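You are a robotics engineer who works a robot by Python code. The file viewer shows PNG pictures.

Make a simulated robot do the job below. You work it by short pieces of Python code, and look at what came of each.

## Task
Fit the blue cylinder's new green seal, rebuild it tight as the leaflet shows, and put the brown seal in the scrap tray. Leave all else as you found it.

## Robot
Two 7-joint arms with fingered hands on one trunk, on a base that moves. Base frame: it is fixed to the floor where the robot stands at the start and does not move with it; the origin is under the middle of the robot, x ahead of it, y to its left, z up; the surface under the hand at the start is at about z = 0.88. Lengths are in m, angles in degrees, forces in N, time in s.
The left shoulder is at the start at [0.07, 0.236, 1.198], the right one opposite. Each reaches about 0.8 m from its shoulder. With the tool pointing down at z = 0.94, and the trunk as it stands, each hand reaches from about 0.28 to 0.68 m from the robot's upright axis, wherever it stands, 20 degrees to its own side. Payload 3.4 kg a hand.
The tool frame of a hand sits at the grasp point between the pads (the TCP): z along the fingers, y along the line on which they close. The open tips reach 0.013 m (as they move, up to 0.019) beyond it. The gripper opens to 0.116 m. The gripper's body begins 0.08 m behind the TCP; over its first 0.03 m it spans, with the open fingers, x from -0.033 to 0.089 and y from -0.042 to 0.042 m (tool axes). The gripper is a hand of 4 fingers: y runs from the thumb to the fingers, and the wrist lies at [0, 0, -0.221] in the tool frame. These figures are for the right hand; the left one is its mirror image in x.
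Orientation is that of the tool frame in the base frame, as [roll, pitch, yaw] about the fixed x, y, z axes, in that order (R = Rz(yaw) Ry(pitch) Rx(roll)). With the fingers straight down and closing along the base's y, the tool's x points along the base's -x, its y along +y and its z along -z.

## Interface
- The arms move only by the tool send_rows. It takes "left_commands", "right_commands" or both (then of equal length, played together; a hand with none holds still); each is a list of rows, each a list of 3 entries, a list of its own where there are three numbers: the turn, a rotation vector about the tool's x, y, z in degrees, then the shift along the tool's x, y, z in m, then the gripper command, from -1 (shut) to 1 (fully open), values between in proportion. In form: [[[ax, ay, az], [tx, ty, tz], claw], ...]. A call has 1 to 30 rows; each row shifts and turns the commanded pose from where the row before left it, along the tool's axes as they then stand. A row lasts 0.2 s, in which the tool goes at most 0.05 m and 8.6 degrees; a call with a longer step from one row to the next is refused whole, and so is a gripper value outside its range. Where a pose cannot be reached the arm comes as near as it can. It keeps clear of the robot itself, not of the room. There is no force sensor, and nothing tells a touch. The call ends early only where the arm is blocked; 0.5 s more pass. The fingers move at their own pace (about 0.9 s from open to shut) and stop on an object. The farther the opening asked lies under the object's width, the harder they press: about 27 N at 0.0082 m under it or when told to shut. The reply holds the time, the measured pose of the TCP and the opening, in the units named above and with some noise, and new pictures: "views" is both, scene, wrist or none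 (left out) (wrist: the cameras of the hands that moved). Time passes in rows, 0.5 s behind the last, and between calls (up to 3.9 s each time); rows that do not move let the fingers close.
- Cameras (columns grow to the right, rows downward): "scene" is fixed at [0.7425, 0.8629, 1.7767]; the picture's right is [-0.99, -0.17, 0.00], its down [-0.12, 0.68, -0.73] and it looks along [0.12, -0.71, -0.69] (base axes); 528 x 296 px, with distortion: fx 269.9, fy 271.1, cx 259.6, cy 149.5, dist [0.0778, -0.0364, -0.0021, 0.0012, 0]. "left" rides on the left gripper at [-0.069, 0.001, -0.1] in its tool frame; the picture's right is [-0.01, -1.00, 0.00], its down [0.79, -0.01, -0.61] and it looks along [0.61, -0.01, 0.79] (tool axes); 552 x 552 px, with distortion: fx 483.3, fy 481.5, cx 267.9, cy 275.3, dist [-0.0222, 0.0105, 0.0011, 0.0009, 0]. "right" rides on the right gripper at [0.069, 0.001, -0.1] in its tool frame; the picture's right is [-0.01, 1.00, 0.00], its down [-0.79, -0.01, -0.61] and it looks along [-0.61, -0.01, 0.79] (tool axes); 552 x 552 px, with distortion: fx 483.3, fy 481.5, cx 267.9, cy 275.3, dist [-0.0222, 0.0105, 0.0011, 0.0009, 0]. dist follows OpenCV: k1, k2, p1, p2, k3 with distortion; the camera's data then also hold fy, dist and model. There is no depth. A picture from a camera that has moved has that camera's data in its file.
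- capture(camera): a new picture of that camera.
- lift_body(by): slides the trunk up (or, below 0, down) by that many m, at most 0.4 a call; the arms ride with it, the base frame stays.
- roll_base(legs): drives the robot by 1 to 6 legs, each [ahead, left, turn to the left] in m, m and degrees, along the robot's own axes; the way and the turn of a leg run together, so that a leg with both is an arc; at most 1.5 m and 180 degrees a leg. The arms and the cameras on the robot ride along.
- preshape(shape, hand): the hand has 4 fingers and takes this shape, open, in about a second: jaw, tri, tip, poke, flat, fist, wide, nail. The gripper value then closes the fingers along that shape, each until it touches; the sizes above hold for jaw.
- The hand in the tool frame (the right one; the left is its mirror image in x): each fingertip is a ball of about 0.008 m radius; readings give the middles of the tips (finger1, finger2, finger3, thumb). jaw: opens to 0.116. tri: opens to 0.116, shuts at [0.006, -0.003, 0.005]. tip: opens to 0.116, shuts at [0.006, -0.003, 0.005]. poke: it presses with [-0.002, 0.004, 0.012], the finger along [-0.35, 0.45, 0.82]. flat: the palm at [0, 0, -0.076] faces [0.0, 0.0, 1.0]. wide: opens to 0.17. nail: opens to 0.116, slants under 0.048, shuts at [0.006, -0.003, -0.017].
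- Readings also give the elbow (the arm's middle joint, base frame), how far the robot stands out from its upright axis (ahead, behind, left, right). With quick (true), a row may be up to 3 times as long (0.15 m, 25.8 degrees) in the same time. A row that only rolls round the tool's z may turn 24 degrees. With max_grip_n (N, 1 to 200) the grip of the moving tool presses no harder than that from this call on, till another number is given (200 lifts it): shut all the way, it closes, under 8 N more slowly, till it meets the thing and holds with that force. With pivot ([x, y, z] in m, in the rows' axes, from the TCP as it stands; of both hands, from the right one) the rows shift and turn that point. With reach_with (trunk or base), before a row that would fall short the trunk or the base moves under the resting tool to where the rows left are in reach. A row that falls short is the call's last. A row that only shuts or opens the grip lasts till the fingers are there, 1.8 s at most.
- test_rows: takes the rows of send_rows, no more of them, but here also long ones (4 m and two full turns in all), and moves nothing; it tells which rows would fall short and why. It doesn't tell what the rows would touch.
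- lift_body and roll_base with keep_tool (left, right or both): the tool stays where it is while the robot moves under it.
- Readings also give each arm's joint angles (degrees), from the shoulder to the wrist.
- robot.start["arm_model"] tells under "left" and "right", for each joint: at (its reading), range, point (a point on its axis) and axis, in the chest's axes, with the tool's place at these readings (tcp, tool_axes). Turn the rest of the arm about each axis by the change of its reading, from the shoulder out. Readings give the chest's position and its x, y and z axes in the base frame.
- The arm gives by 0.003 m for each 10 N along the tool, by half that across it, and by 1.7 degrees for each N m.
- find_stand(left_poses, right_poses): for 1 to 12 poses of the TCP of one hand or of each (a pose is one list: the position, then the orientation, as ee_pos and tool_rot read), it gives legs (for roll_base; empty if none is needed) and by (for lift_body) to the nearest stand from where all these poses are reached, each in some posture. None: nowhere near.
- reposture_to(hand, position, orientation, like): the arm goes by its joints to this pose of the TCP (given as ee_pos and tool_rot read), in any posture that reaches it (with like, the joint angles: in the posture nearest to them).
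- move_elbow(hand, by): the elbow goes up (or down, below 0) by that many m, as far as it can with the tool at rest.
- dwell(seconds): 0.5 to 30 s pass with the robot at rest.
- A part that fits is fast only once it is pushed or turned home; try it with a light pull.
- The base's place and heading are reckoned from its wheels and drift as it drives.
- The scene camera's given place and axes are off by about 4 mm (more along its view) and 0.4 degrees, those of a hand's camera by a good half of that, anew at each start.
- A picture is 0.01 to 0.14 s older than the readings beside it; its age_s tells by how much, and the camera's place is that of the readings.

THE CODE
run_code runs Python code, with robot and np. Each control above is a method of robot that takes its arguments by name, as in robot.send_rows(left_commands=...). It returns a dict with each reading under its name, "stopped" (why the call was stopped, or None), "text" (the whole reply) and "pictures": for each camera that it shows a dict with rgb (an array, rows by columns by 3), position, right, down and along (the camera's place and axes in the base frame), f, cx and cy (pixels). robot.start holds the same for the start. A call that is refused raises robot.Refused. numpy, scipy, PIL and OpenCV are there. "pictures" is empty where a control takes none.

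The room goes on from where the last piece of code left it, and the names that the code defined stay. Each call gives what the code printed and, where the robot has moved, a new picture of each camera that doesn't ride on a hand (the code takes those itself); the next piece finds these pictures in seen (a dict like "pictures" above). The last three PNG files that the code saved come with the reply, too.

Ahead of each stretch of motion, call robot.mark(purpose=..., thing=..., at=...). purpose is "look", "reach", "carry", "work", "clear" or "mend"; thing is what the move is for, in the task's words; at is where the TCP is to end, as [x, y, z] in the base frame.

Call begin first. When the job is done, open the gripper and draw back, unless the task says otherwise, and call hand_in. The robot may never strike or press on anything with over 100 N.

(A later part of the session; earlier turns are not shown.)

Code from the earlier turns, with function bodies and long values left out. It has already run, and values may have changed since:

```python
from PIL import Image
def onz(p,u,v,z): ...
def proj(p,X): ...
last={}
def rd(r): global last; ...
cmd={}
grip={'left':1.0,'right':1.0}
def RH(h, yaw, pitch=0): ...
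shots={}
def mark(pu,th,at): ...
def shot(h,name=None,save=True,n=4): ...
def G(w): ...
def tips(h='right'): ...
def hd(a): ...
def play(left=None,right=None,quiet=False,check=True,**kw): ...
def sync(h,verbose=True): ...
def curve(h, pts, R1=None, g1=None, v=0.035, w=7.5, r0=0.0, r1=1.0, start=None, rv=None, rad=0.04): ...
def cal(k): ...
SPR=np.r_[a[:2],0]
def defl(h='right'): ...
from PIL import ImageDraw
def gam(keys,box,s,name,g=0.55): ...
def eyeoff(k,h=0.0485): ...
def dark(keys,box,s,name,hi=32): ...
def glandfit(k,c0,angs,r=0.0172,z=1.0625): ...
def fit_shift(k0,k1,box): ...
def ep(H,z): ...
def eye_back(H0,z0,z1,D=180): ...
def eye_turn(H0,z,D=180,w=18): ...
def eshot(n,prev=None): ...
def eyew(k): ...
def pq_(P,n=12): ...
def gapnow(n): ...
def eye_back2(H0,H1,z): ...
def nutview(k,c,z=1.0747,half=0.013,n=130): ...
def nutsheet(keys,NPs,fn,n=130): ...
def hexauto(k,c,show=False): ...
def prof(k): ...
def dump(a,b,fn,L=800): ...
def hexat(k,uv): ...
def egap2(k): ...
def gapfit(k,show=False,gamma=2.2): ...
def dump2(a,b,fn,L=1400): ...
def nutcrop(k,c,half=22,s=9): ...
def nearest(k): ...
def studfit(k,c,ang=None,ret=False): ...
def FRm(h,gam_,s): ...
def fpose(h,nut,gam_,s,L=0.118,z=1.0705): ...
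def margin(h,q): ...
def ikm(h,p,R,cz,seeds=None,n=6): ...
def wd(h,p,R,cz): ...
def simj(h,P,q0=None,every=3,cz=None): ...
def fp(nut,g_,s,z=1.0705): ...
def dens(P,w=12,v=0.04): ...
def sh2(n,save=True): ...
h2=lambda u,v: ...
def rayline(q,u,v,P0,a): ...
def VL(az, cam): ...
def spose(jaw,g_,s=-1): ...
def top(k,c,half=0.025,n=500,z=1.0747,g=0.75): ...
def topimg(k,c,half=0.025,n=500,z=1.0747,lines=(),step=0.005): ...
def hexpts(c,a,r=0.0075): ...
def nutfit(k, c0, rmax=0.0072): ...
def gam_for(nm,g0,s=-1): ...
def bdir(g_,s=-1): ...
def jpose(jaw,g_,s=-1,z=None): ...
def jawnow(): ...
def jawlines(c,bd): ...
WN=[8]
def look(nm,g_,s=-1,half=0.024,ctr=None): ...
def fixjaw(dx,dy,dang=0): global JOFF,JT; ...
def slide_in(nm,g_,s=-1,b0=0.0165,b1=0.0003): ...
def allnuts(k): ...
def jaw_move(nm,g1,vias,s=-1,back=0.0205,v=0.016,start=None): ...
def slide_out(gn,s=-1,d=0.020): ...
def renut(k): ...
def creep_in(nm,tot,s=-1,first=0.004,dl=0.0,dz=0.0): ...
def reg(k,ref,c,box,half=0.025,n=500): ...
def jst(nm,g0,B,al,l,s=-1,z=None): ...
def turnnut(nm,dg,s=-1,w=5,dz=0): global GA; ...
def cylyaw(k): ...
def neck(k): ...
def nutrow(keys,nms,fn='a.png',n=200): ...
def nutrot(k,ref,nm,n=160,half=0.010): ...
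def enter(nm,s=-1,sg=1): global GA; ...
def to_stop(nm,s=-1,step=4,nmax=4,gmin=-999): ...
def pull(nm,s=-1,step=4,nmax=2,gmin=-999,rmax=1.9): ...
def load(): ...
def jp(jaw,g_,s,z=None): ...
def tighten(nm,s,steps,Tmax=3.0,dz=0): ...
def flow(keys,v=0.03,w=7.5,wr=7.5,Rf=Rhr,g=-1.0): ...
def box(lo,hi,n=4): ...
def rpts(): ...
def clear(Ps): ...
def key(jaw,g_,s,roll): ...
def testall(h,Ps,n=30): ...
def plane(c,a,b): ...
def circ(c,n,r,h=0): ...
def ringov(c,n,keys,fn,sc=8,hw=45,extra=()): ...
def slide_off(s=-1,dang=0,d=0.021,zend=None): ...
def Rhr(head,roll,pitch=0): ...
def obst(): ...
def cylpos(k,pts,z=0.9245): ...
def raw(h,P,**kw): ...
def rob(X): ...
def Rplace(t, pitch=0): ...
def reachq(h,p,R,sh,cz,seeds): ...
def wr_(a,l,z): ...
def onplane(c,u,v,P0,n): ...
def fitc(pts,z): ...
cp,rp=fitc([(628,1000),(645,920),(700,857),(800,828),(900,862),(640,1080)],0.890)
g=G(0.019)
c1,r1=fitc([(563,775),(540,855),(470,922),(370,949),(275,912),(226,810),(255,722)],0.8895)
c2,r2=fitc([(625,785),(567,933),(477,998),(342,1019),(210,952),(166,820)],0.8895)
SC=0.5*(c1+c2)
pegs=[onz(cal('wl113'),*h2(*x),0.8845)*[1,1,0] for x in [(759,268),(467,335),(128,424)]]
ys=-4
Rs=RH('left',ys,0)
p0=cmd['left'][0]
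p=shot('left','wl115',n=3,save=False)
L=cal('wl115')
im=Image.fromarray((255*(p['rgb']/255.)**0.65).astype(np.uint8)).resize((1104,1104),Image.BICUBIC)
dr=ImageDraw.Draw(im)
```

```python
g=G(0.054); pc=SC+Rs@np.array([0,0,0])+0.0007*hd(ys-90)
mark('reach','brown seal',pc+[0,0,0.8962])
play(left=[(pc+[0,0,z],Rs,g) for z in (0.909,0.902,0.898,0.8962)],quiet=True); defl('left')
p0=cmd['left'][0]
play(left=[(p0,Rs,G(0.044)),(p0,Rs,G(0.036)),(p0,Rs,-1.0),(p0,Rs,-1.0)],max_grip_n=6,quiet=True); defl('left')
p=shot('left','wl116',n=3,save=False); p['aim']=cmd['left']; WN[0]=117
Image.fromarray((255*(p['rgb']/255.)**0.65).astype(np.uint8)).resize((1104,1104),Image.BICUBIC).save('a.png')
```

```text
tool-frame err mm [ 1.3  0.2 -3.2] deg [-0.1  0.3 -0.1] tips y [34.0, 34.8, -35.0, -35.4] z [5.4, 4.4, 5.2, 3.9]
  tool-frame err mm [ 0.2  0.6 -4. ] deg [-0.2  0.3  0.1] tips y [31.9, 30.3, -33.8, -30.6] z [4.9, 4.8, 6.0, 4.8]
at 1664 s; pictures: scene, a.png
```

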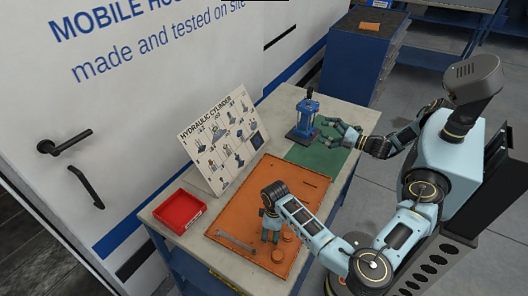

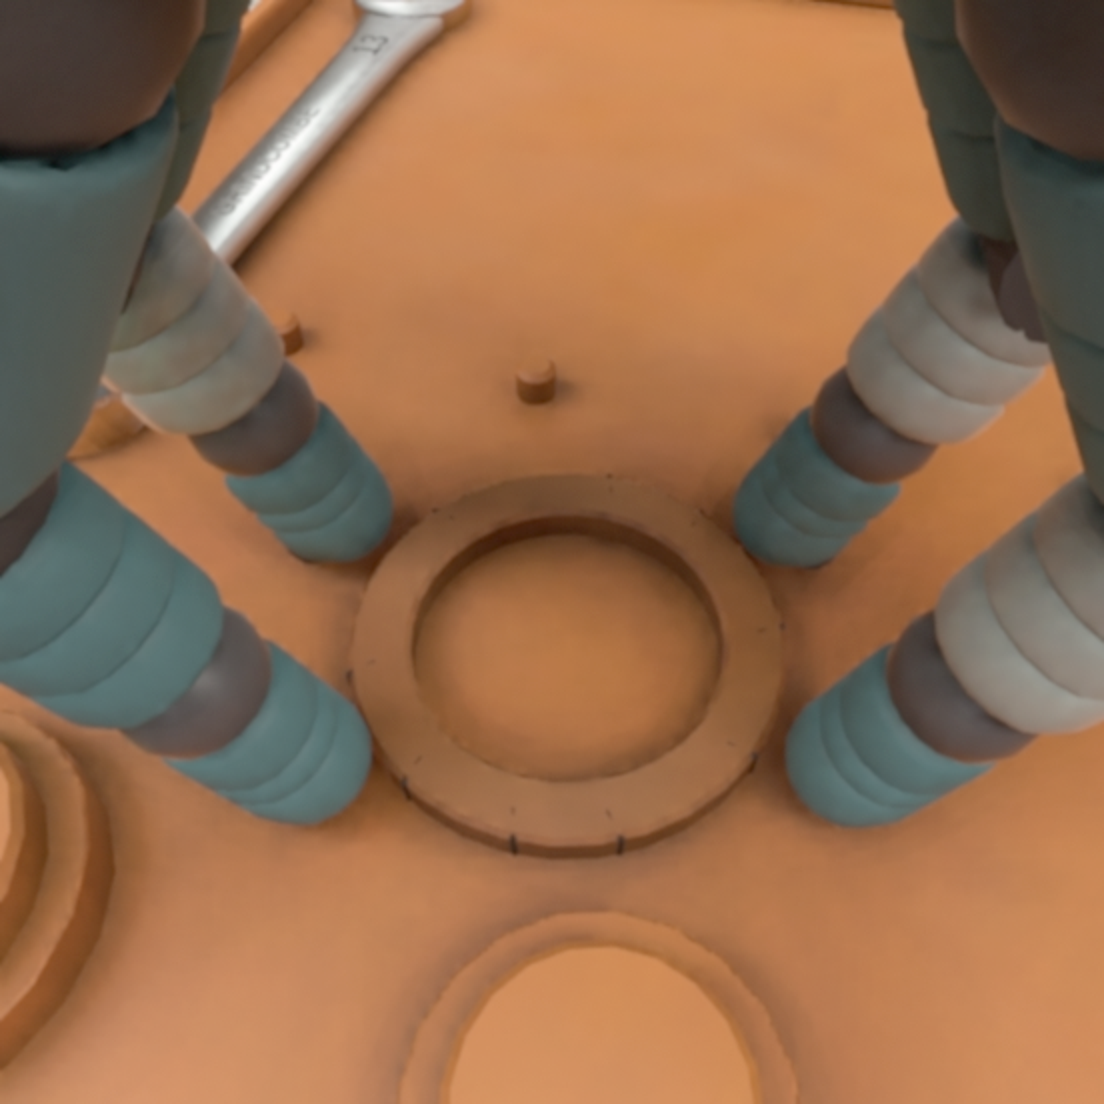

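```python
p0=cmd['left'][0]+[0,0,0.0031]
play(left=[(p0,Rs,-1.0)]*3,max_grip_n=8,quiet=True); defl('left')
p=shot('left','wl117',n=3,save=False); p['aim']=cmd['left']; WN[0]=118
Image.fromarray((255*(p['rgb']/255.)**0.65).astype(np.uint8)).resize((1104,1104),Image.BICUBIC).save('a.png')
```

```text
tool-frame err mm [ 0.1 -1.5  0.2] deg [ 0.1  0.2 -0.1] tips y [26.3, 26.2, -28.1, -27.5] z [3.1, 4.1, 4.1, 4.2]
at 1664 s; pictures: scene, a.png
```

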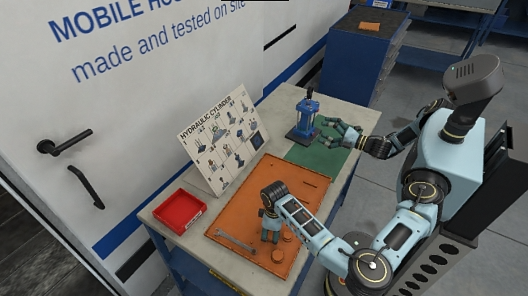

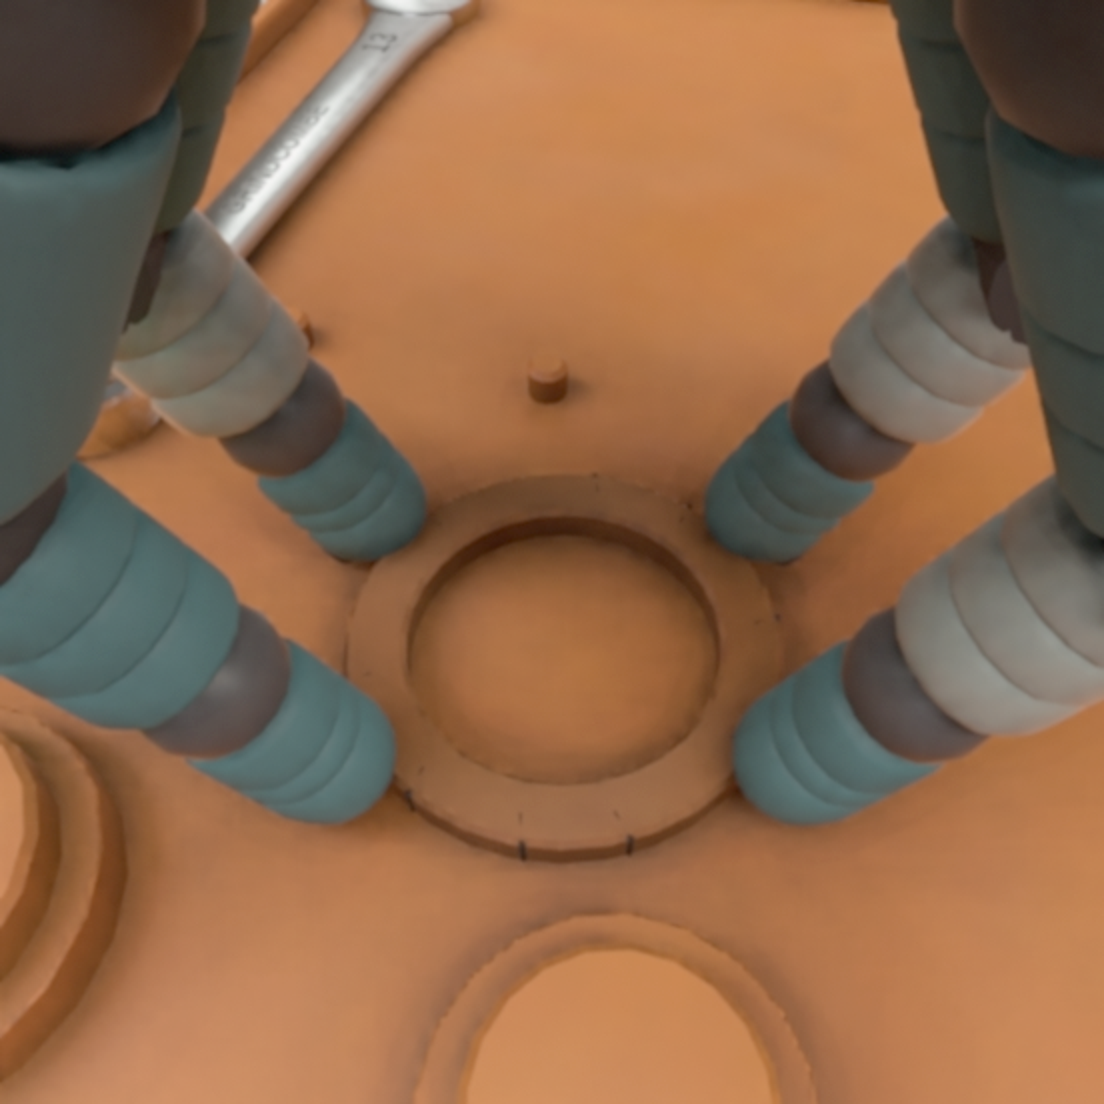

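```python
mark('carry','brown seal',wr_(0.77,0.495,0.935))
play(left=[(p0+[0,0,z],Rs,-1.0) for z in (0.001,0.003,0.007,0.013,0.02)],quiet=True); defl('left')
p=shot('left','wl118',n=3,save=False); p['aim']=cmd['left']; WN[0]=119
Image.fromarray((255*(p['rgb']/255.)**0.65).astype(np.uint8)).resize((1104,1104),Image.BICUBIC).save('a.png')
```

```text
tool-frame err mm [ 0.  -1.3  0.7] deg [-0.   0.1  0. ] tips y [16.0, 14.8, -16.2, -14.6] z [4.1, 3.4, 5.4, 3.7]
at 1666 s; pictures: scene, a.png
```

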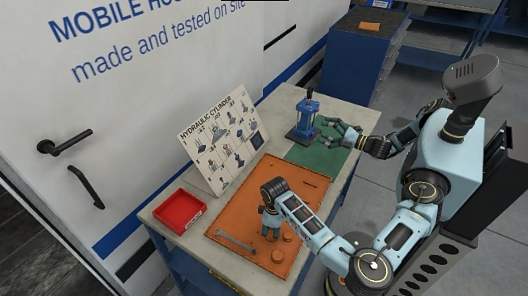

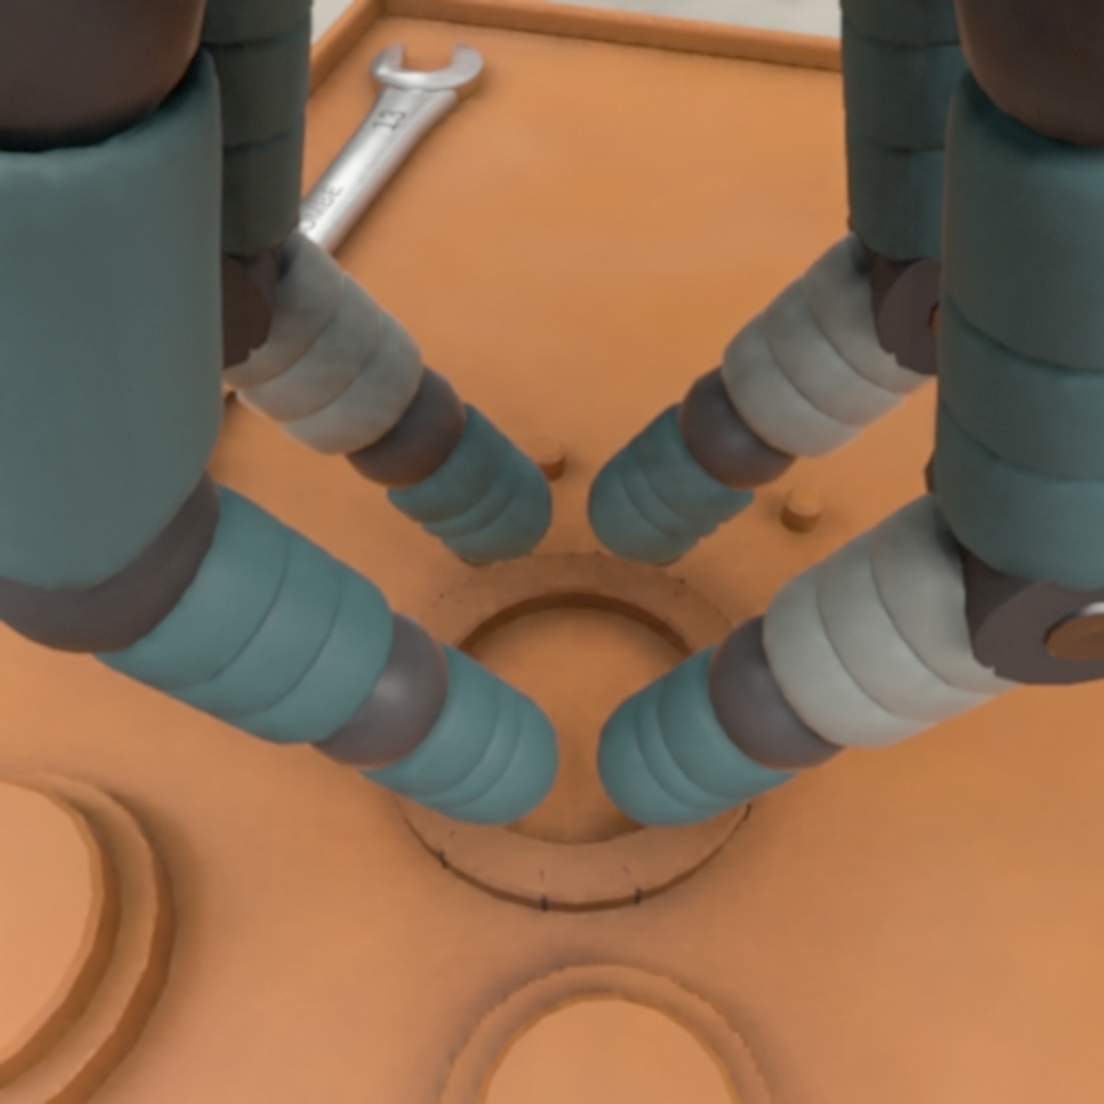

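```python
L=cal('wl118'); c1,r1=fitc([(582,592),(470,640),(680,645),(570,842),(505,828),(640,825)],0.8895); c2,r2=fitc([(545,902),(640,895),(442,853),(748,808),(442,597),(682,581)],0.8895); print(c1,r1,c2,r2,SC)
L=cal('wl117'); c1,r1=fitc([(565,516),(408,655),(720,655),(570,784),(450,555),(680,555),(455,750),(680,745)],0.8895); print(c1,r1)
mark('mend','brown seal, slipped from the fingertips',SC+[0,0,0.877])
p0=cmd['left'][0]; play(left=[(p0+[0,0,0.005],Rs,G(0.02)),(p0+[0,0,0.012],Rs,G(0.035))],quiet=True)
rd(robot.preshape(shape='nail',hand='left')); grip['left']=1.0; sync('left')
SC=0.5*(c1+c2); p0=cmd['left'][0]
play(left=[(p0+(SC+[0,0,0.902]-p0)*t,Rs,gg) for t,gg in [(0.05,G(0.085)),(0.2,G(0.06)),(0.5,G(0.049)),(0.85,G(0.049)),(1,G(0.049))]]); tips('left')
p=shot('left','wl119',n=3,save=False); p['aim']=cmd['left']; WN[0]=120; L=cal('wl119')
im=Image.fromarray((255*(p['rgb']/255.)**0.65).astype(np.uint8)).resize((1104,1104),Image.BICUBIC); dr=ImageDraw.Draw(im)
for r_ in (0.0212,0.029): dr.line([tuple((x+0.5)*2) for x in proj(L,np.array([SC+r_*hd(a)+[0,0,0.8895] for a in range(0,361,10)]))],fill='cyan')
im.save('a.png')
```

```text
[0.78023173 0.37829257 0.        ] 0.020579702850126454 [0.78047997 0.37789839 0.        ] 0.0291742431385339 [0.78012501 0.37824545 0.        ]
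[0.78025253 0.37964803 0.        ] 0.021141339909581922
sync left drift [ 0.1 -0.1 -0.6] [ 0.    0.   -0.01] meas-aim [1.6 0.1 0.4]
left pos [0.7818 0.3799 0.9021] err mm [1.4 1.1 0.1] deg [-0.1  0.   0.1] w 0.0508 q [71.2, 80.4, -71.8, 103.2, -93.2, 90.3, 129.3] t 1669.8
[[-0.0186, 0.0283, -0.0115], [0.0189, 0.0276, -0.0119], [0.0187, -0.0296, -0.0101], [-0.0189, -0.0292, -0.0125]]
at 1670 s; pictures: scene, a.png
```

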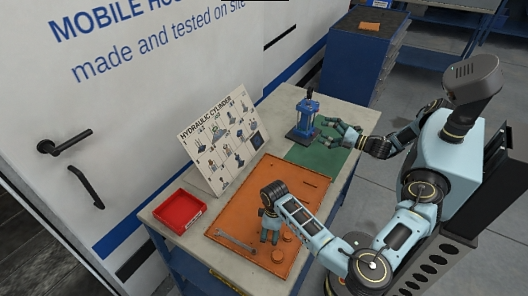

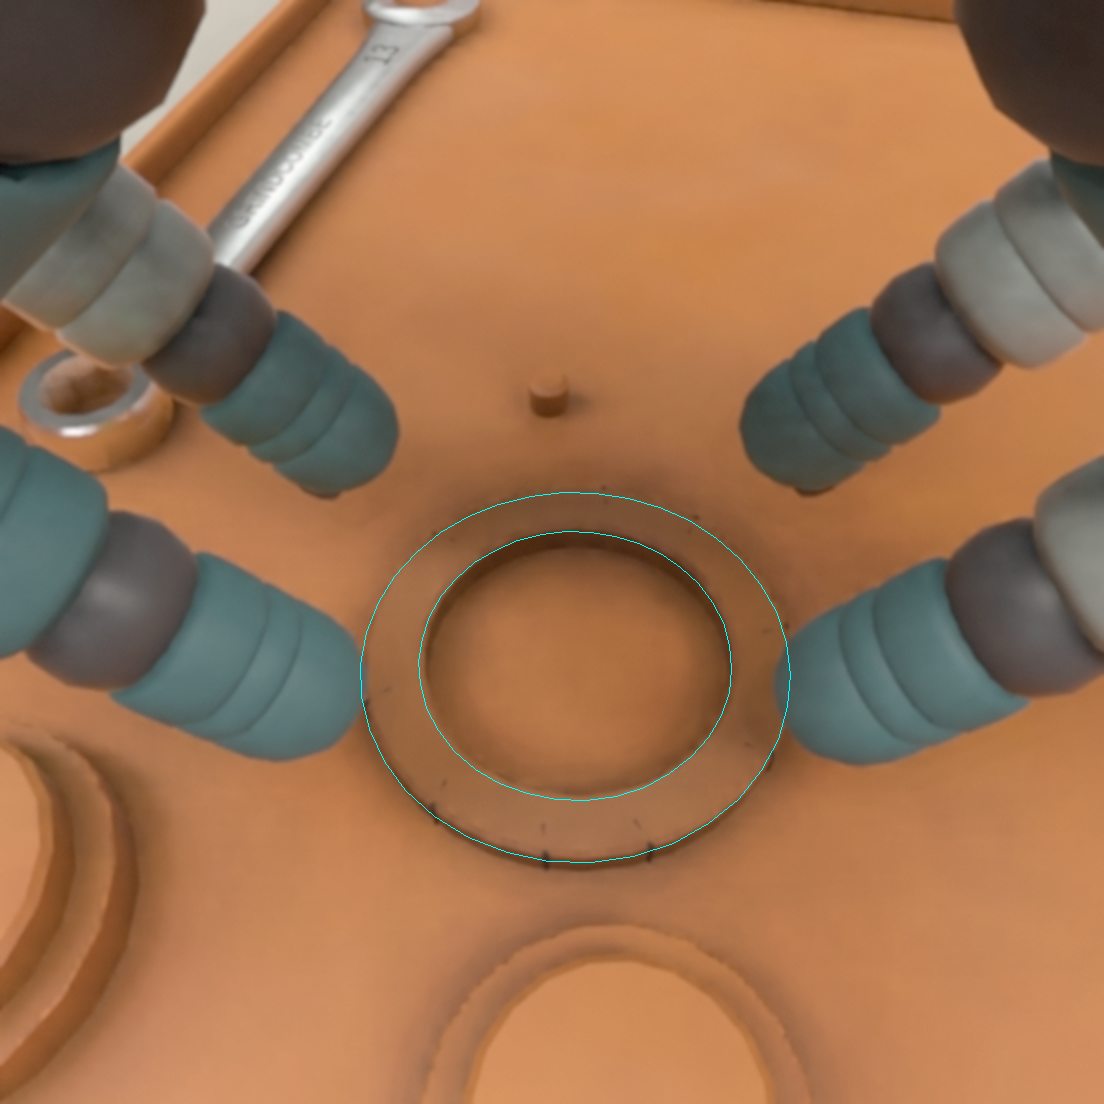

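```python
r=robot.capture(camera='left'); print(list(r.keys())); print(r.get('left_fingertips'),r.get('left_grip_width'))
p=shot('left','wl120',n=3,save=False); p['aim']=cmd['left']; WN[0]=121
Image.fromarray(np.hstack([(255*(shots[k]['rgb']/255.)**0.65).astype(np.uint8) for k in ('wl119','wl120')])).resize((1656,828),Image.BICUBIC).save('a.png')
```

```text
['stopped', 'text', 'taken', 'pictures']
None None
at 1670 s; pictures: a.png
```

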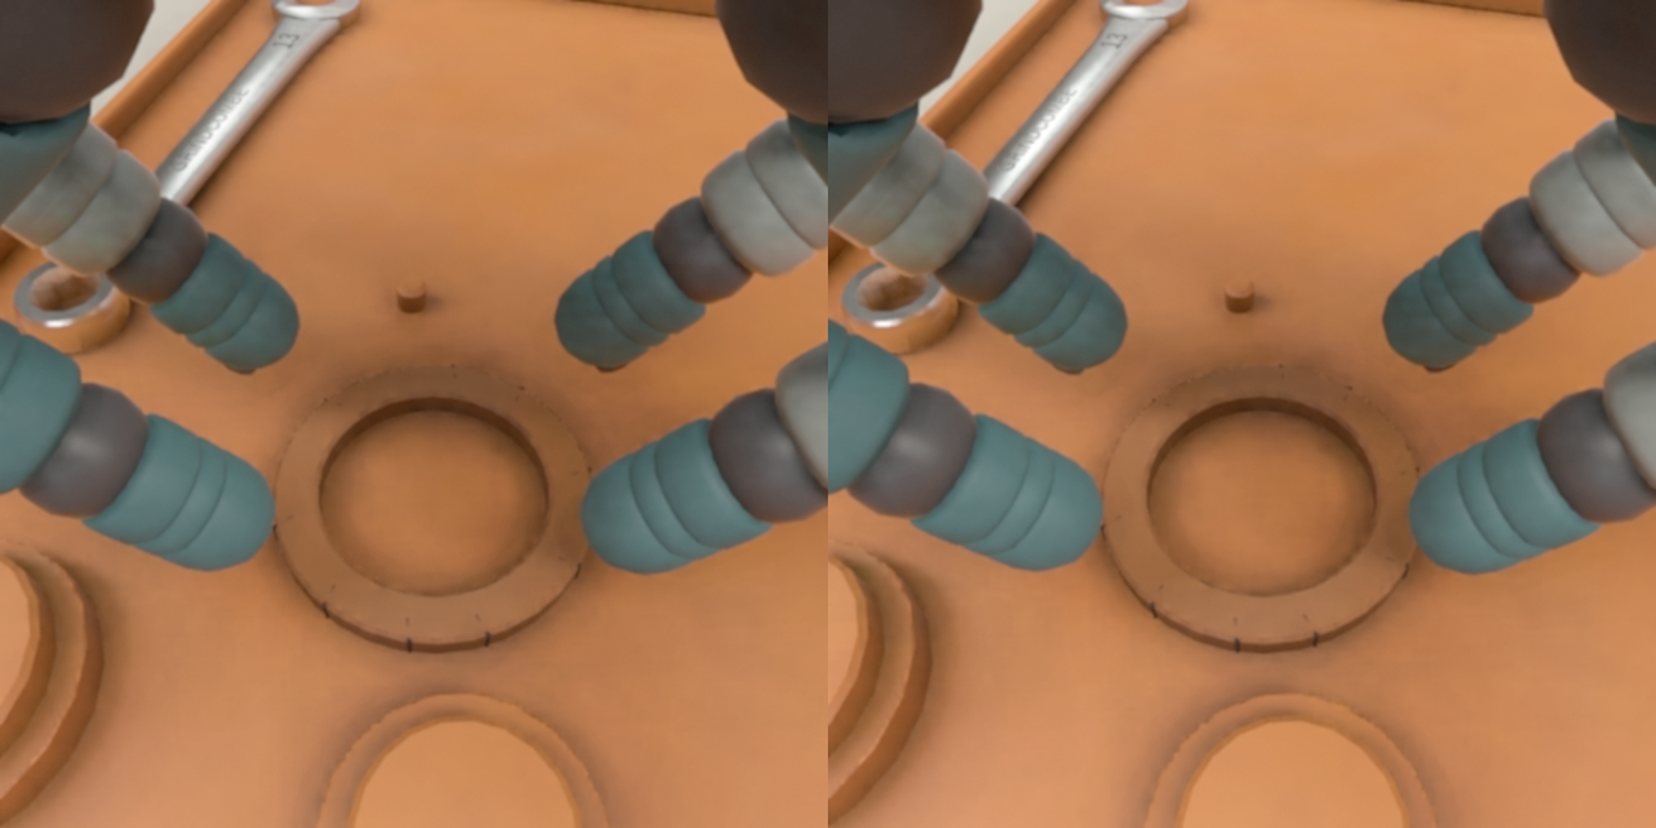

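```python
p=shot('left','wl121'); WN[0]=122
s=robot.capture(camera='scene')
from PIL import Image
Image.fromarray(s['pictures']['scene']['rgb']).resize((1584,888),Image.LANCZOS).save('sc_now.png')
print(s['text'][:2500])
print(tips('left'))
```

```text
taken
[[-0.0186, 0.0283, -0.0115], [0.0189, 0.0276, -0.0119], [0.0187, -0.0296, -0.0101], [-0.0189, -0.0292, -0.0125]]
None
at 1670 s; pictures: wl121.png, sc_now.png
```

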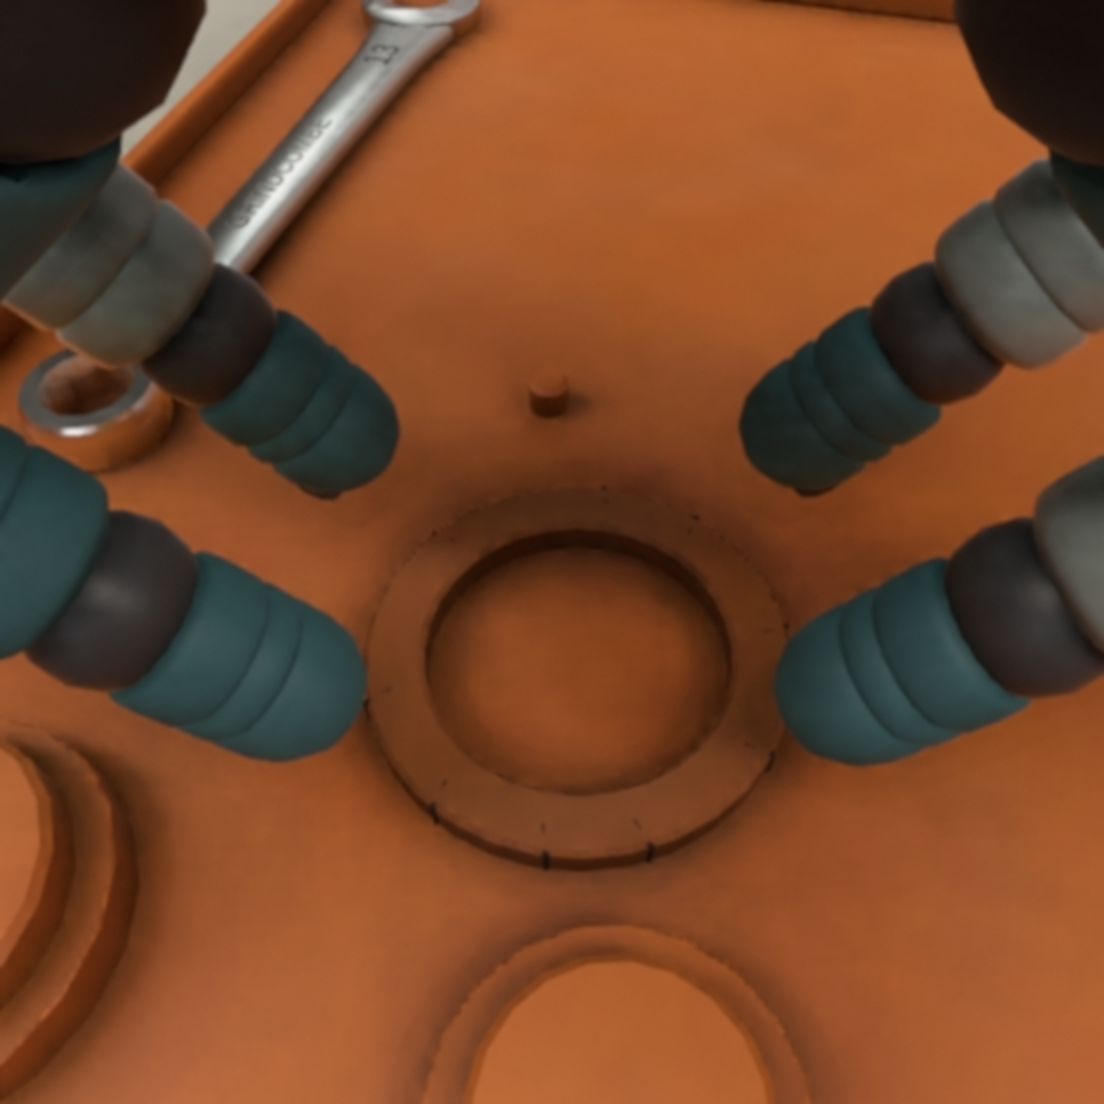

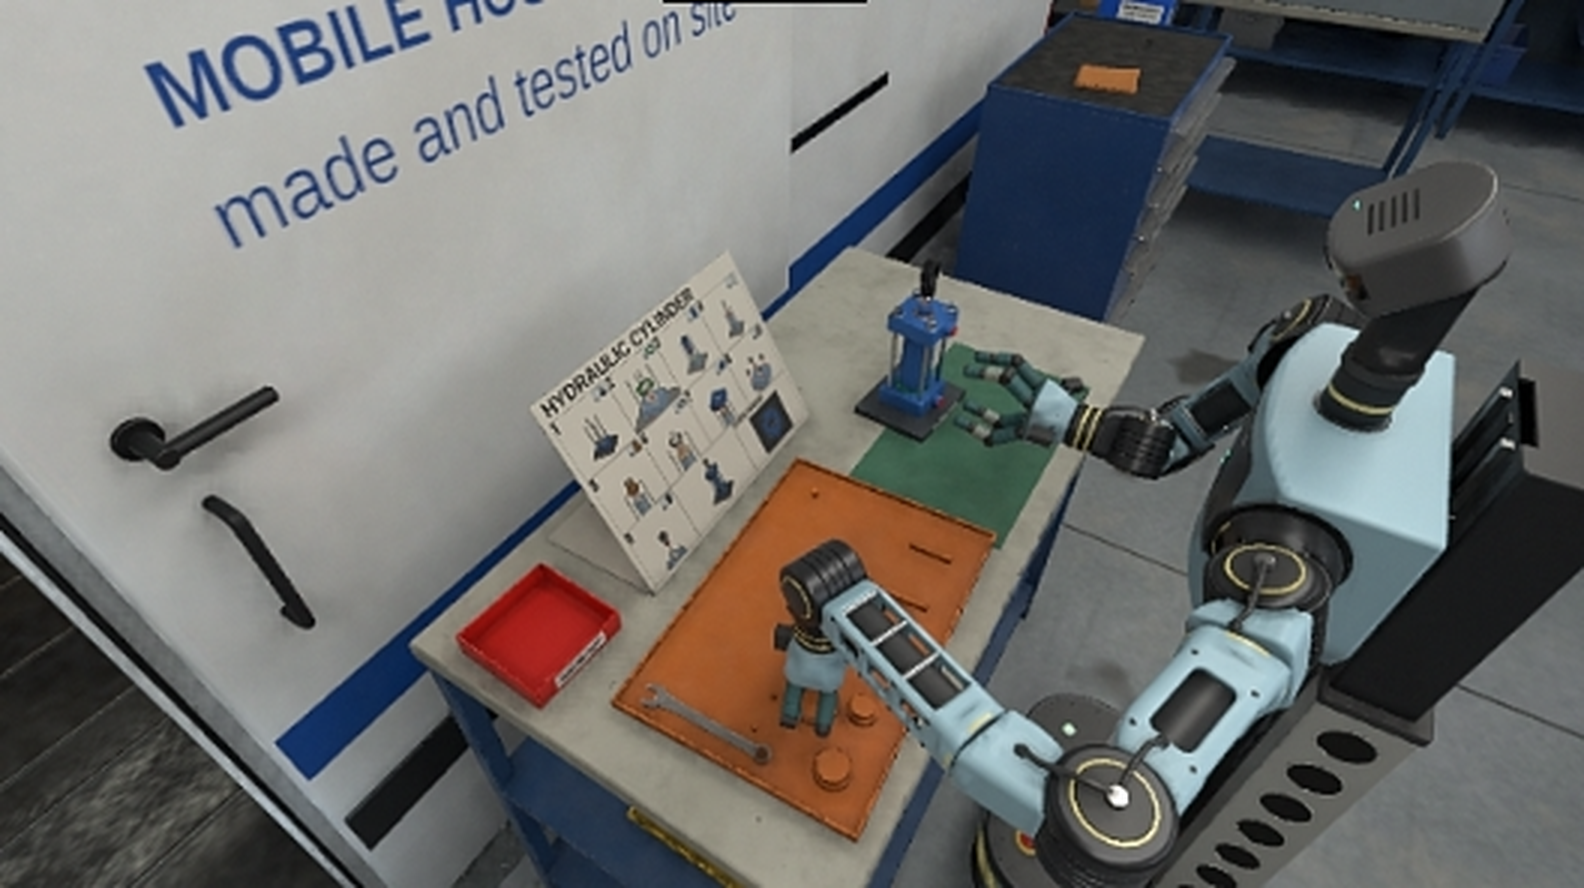

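```python
ks=[k for k in shots if k.startswith('wl1') and len(k)==5]
for k in ks[-14:]:
    q=shots[k]
    print(k, np.round(q['tcp'],4), np.round(np.array(q['tips'])*1000,1).tolist())
```

```text
wl108 [0.722  0.0271 0.9466] [[-18.8, 9.9, -18.2], [19.8, 10.1, -16.8], [19.3, -9.8, -17.9], [-19.0, -10.4, -17.6]]
wl109 [0.7227 0.0283 0.9457] [[-18.8, 9.9, -18.2], [19.8, 10.1, -16.8], [19.3, -9.8, -17.9], [-19.0, -10.4, -17.6]]
wl110 [0.9099 0.4243 0.8977] [[-18.8, 9.9, -18.2], [18.6, 9.9, -17.7], [19.3, -9.8, -17.9], [-19.0, -10.4, -17.6]]
wl111 [0.9101 0.4232 0.8903] [[-19.1, 21.1, -17.2], [18.5, 19.8, -17.5], [19.7, -21.9, -16.7], [-18.9, -21.4, -16.6]]
wl112 [0.7718 0.3581 0.9009] [[-18.8, 16.2, -16.1], [18.5, 17.3, -17.4], [19.0, -16.7, -17.1], [-18.7, -16.8, -17.1]]
wl113 [0.7777 0.3496 0.8771] [[-18.8, 16.2, -16.1], [18.5, 17.3, -17.4], [19.0, -16.7, -17.1], [-18.7, -16.8, -17.1]]
wl114 [0.7792 0.3498 0.9053] [[-18.4, 7.0, -19.1], [19.1, 5.6, -17.9], [18.8, -6.2, -17.9], [-19.0, -6.1, -18.2]]
wl115 [0.7815 0.3776 0.9144] [[-18.9, 34.0, 5.4], [18.9, 34.8, 4.4], [18.4, -35.0, 5.2], [-18.4, -34.4, 4.0]]
wl116 [0.7802 0.3769 0.9002] [[-19.0, 31.9, 4.9], [19.2, 30.3, 4.8], [18.3, -33.8, 6.0], [-18.4, -30.6, 4.8]]
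wl117 [0.7803 0.379  0.8991] [[-18.0, 26.3, 3.1], [18.8, 26.2, 4.1], [19.0, -28.1, 4.1], [-18.6, -27.5, 4.2]]
wl118 [0.7802 0.3788 0.9186] [[-19.2, 16.0, 4.1], [19.3, 14.8, 3.4], [19.5, -16.2, 5.4], [-19.0, -14.6, 3.7]]
wl119 [0.7818 0.3799 0.9021] [[-18.6, 28.3, -11.5], [18.9, 27.6, -11.9], [18.7, -29.6, -10.1], [-18.9, -29.2, -12.5]]
wl120 [0.7818 0.3799 0.9021] [[-18.6, 28.3, -11.5], [18.9, 27.6, -11.9], [18.7, -29.6, -10.1], [-18.9, -29.2, -12.5]]
wl121 [0.7818 0.3799 0.9021] [[-18.6, 28.3, -11.5], [18.9, 27.6, -11.9], [18.7, -29.6, -10.1], [-18.9, -29.2, -12.5]]
at 1670 s; pictures: none, as the robot has not moved
```

```python
def big(k,box,s):
    im=Image.fromarray(shots[k]['rgb']).crop(box); return im.resize((im.width*s,im.height*s),Image.BICUBIC)
ims=[big(k,(130,150,430,450),3) for k in ['wl113','wl114']]
W=Image.new('RGB',(1800,900)); W.paste(ims[0],(0,0)); W.paste(ims[1],(900,0)); W.save('a.png')
ims=[big(k,(100,150,460,450),2) for k in ['wl116','wl117','wl118','wl121']]
W=Image.new('RGB',(1440,1200)); 
for i,im in enumerate(ims): W.paste(im,((i%2)*720,(i//2)*600))
W.save('b.png')
big('wl121',(90,130,470,400),4).save('c.png')
```

```text
at 1670 s; pictures: a.png, b.png, c.png
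```

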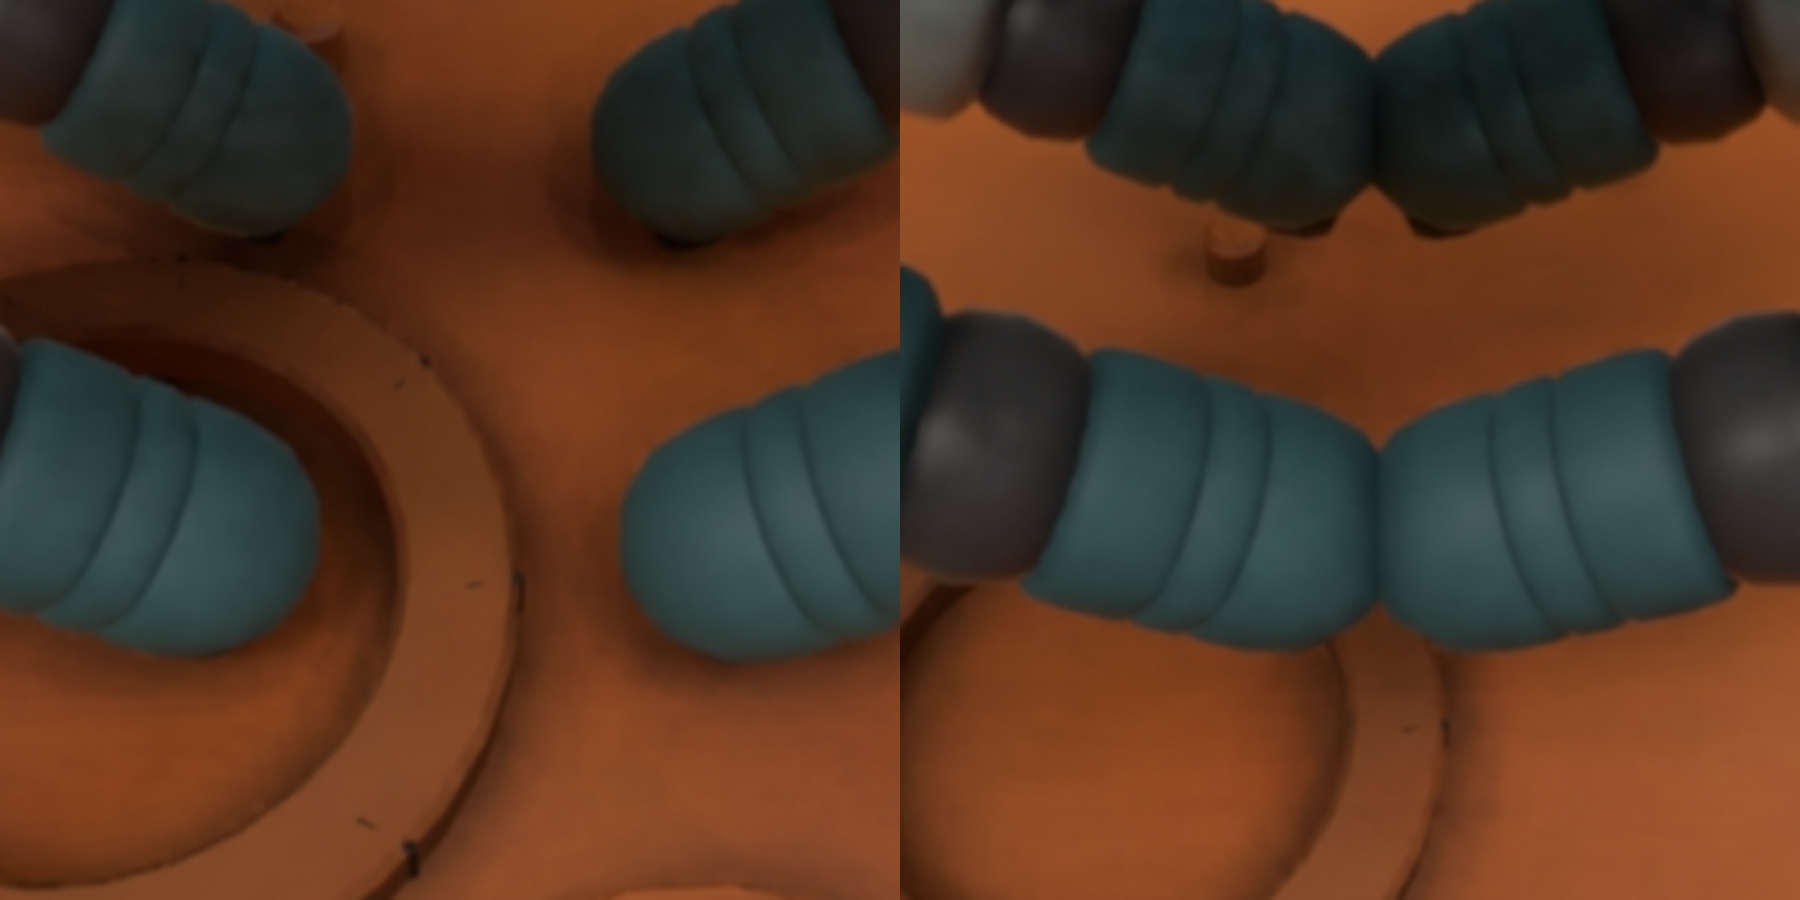

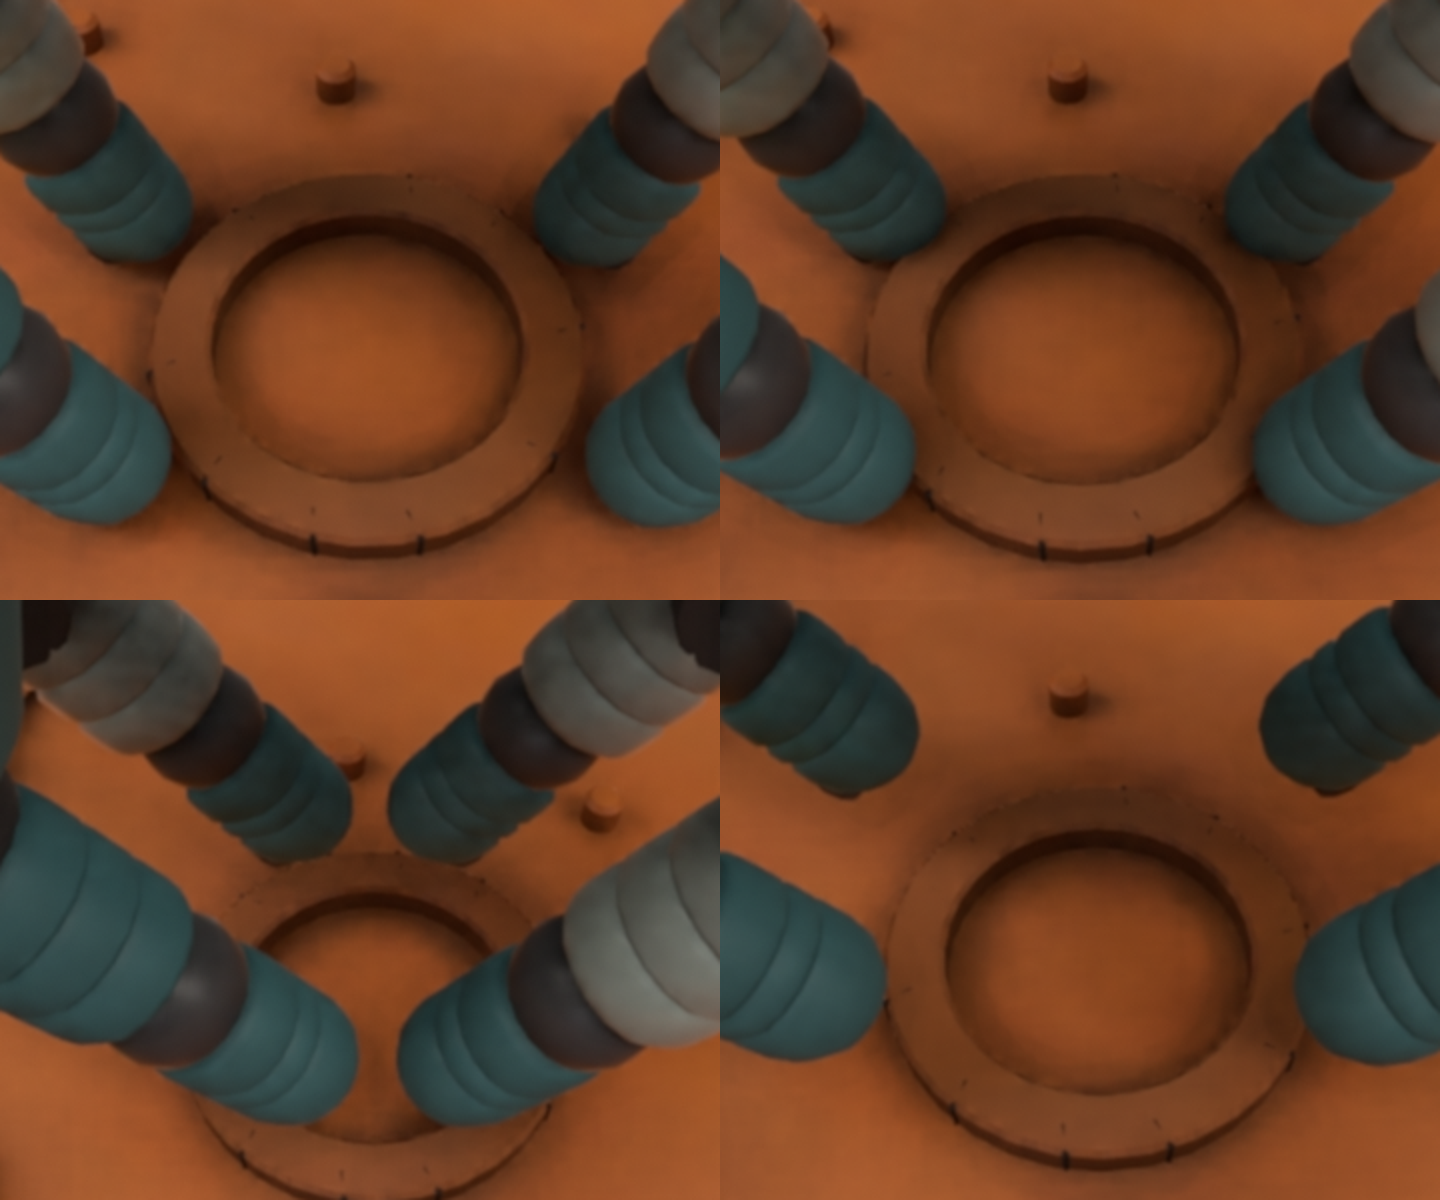

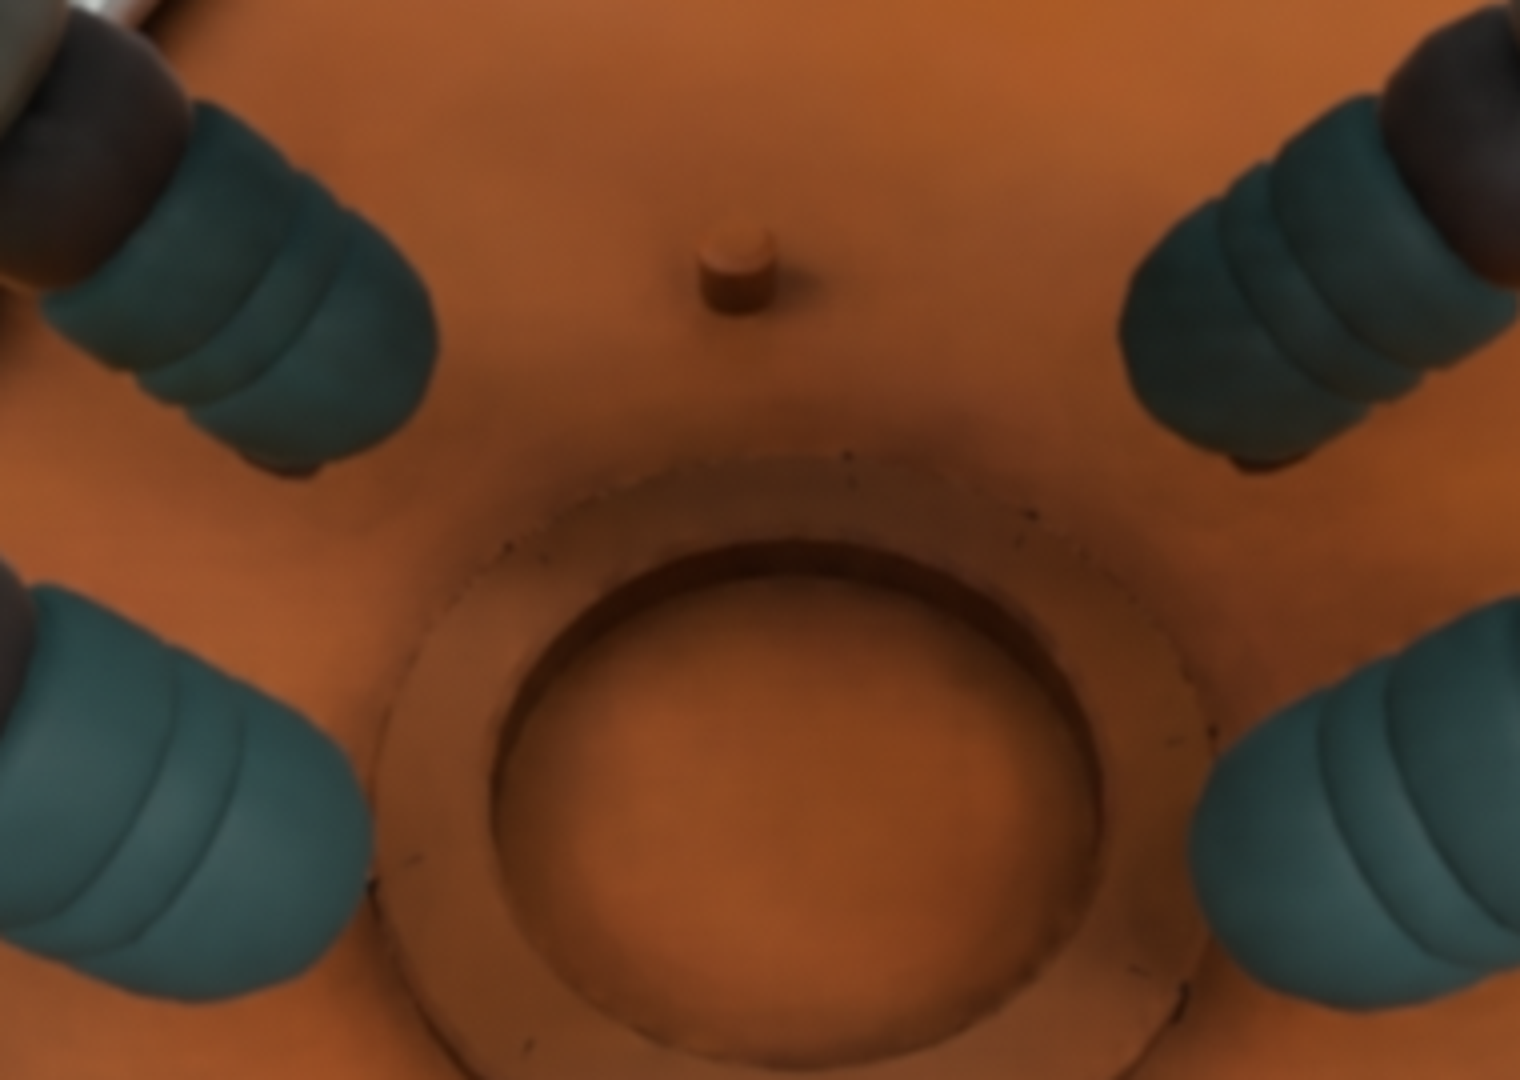

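```python
import cv2
L=shots['wl121']; 
try:
    Lc=cal('wl121')
except Exception as e:
    print('cal',e); Lc=None
print(type(Lc), None if Lc is None else [k for k in Lc])
L=Lc
# c.png coordinates (4x crop from 90,130) -> 2x coordinates
def c2(u,v): return ((u+0.5)/4+90)*2-0.5, ((v+0.5)/4+130)*2-0.5
inner=[(492,800),(1102,800),(797,538),(797,1070),(570,625),(1020,622),(580,1005),(1015,1003)]
pts=[c2(*q) for q in inner]
for z in (0.8885,0.8895,0.8915):
    print(z, fitc(pts,z))
print(L['tcp'],L['cmd'][0] if 'cmd' in L else None, L['position'])
T=np.array(L['tips']); R=L['R']
print('tips world',np.round(L['tcp']+T@R.T,4), (L['tcp']+T@R.T).mean(0))
print(last['left_opening'] if 'left_opening' in last else [k for k in last if k.startswith('left')])
```

```text
<class 'dict'> ['position', 'right', 'down', 'along', 'f', 'cx', 'cy', 'fy', 'dist', 'model', 'age_s', 'rgb', 'tcp', 'R', 'cmd', 'tips', 'hand', 'up']
0.8885 (array([0.78166436, 0.37858506, 0.        ]), np.float64(0.02129508020415069))
0.8895 (array([0.78105429, 0.37863676, 0.        ]), np.float64(0.021108369722201224))
0.8915 (array([0.77983414, 0.37874014, 0.        ]), np.float64(0.02073494875827921))
[0.7818 0.3799 0.9021] [0.78036625 0.37877321 0.902     ] [0.71208304 0.38448085 1.00255402]
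tips world [[0.7613 0.353  0.9136]
 [0.7988 0.3511 0.914 ]
 [0.8025 0.4082 0.9121]
 [0.7649 0.4103 0.9145]] [0.78187562 0.38064164 0.91359872]
['left_ee_pos', 'left_tool_rot', 'left_grip_width', 'left_shape', 'left_fingertips', 'left_joint angles', 'left_elbow', "left joints allow a turn about the tool's z of"]
at 1670 s; pictures: none, as the robot has not moved
```

```python
SC2=cmd['left'][0][:2]+np.array([-0.0008,-0.0017])
Rs=cmd['left'][1]
def PS(z,d=(0,0)): return np.array([SC2[0]+d[0],SC2[1]+d[1],z])
mark('reach','brown seal',PS(0.883))
g0=grip['left']
P=[(PS(z),Rs,g0) for z in (0.898,0.892,0.887,0.8845,0.883)]
r=raw('left',P)
print(last['left_ee_pos'],last['left_grip_width']); tips('left')
p=shot('left','wl122'); p['aim']=cmd['left']
```

```text
stopped None []
  tool-frame err mm [-1.3  0.5 -0.5] deg [-0.1  0.  -0.2] tips y [28.4, 28.8, -29.4, -28.6] z [-13.5, -13.6, -13.3, -12.9]
[0.7782, 0.3767, 0.8835] 0.049
[[-0.0185, 0.0284, -0.0135], [0.0183, 0.0288, -0.0136], [0.0192, -0.0294, -0.0133], [-0.0192, -0.0286, -0.0129]]
at 1671 s; pictures: scene, wl122.png
```

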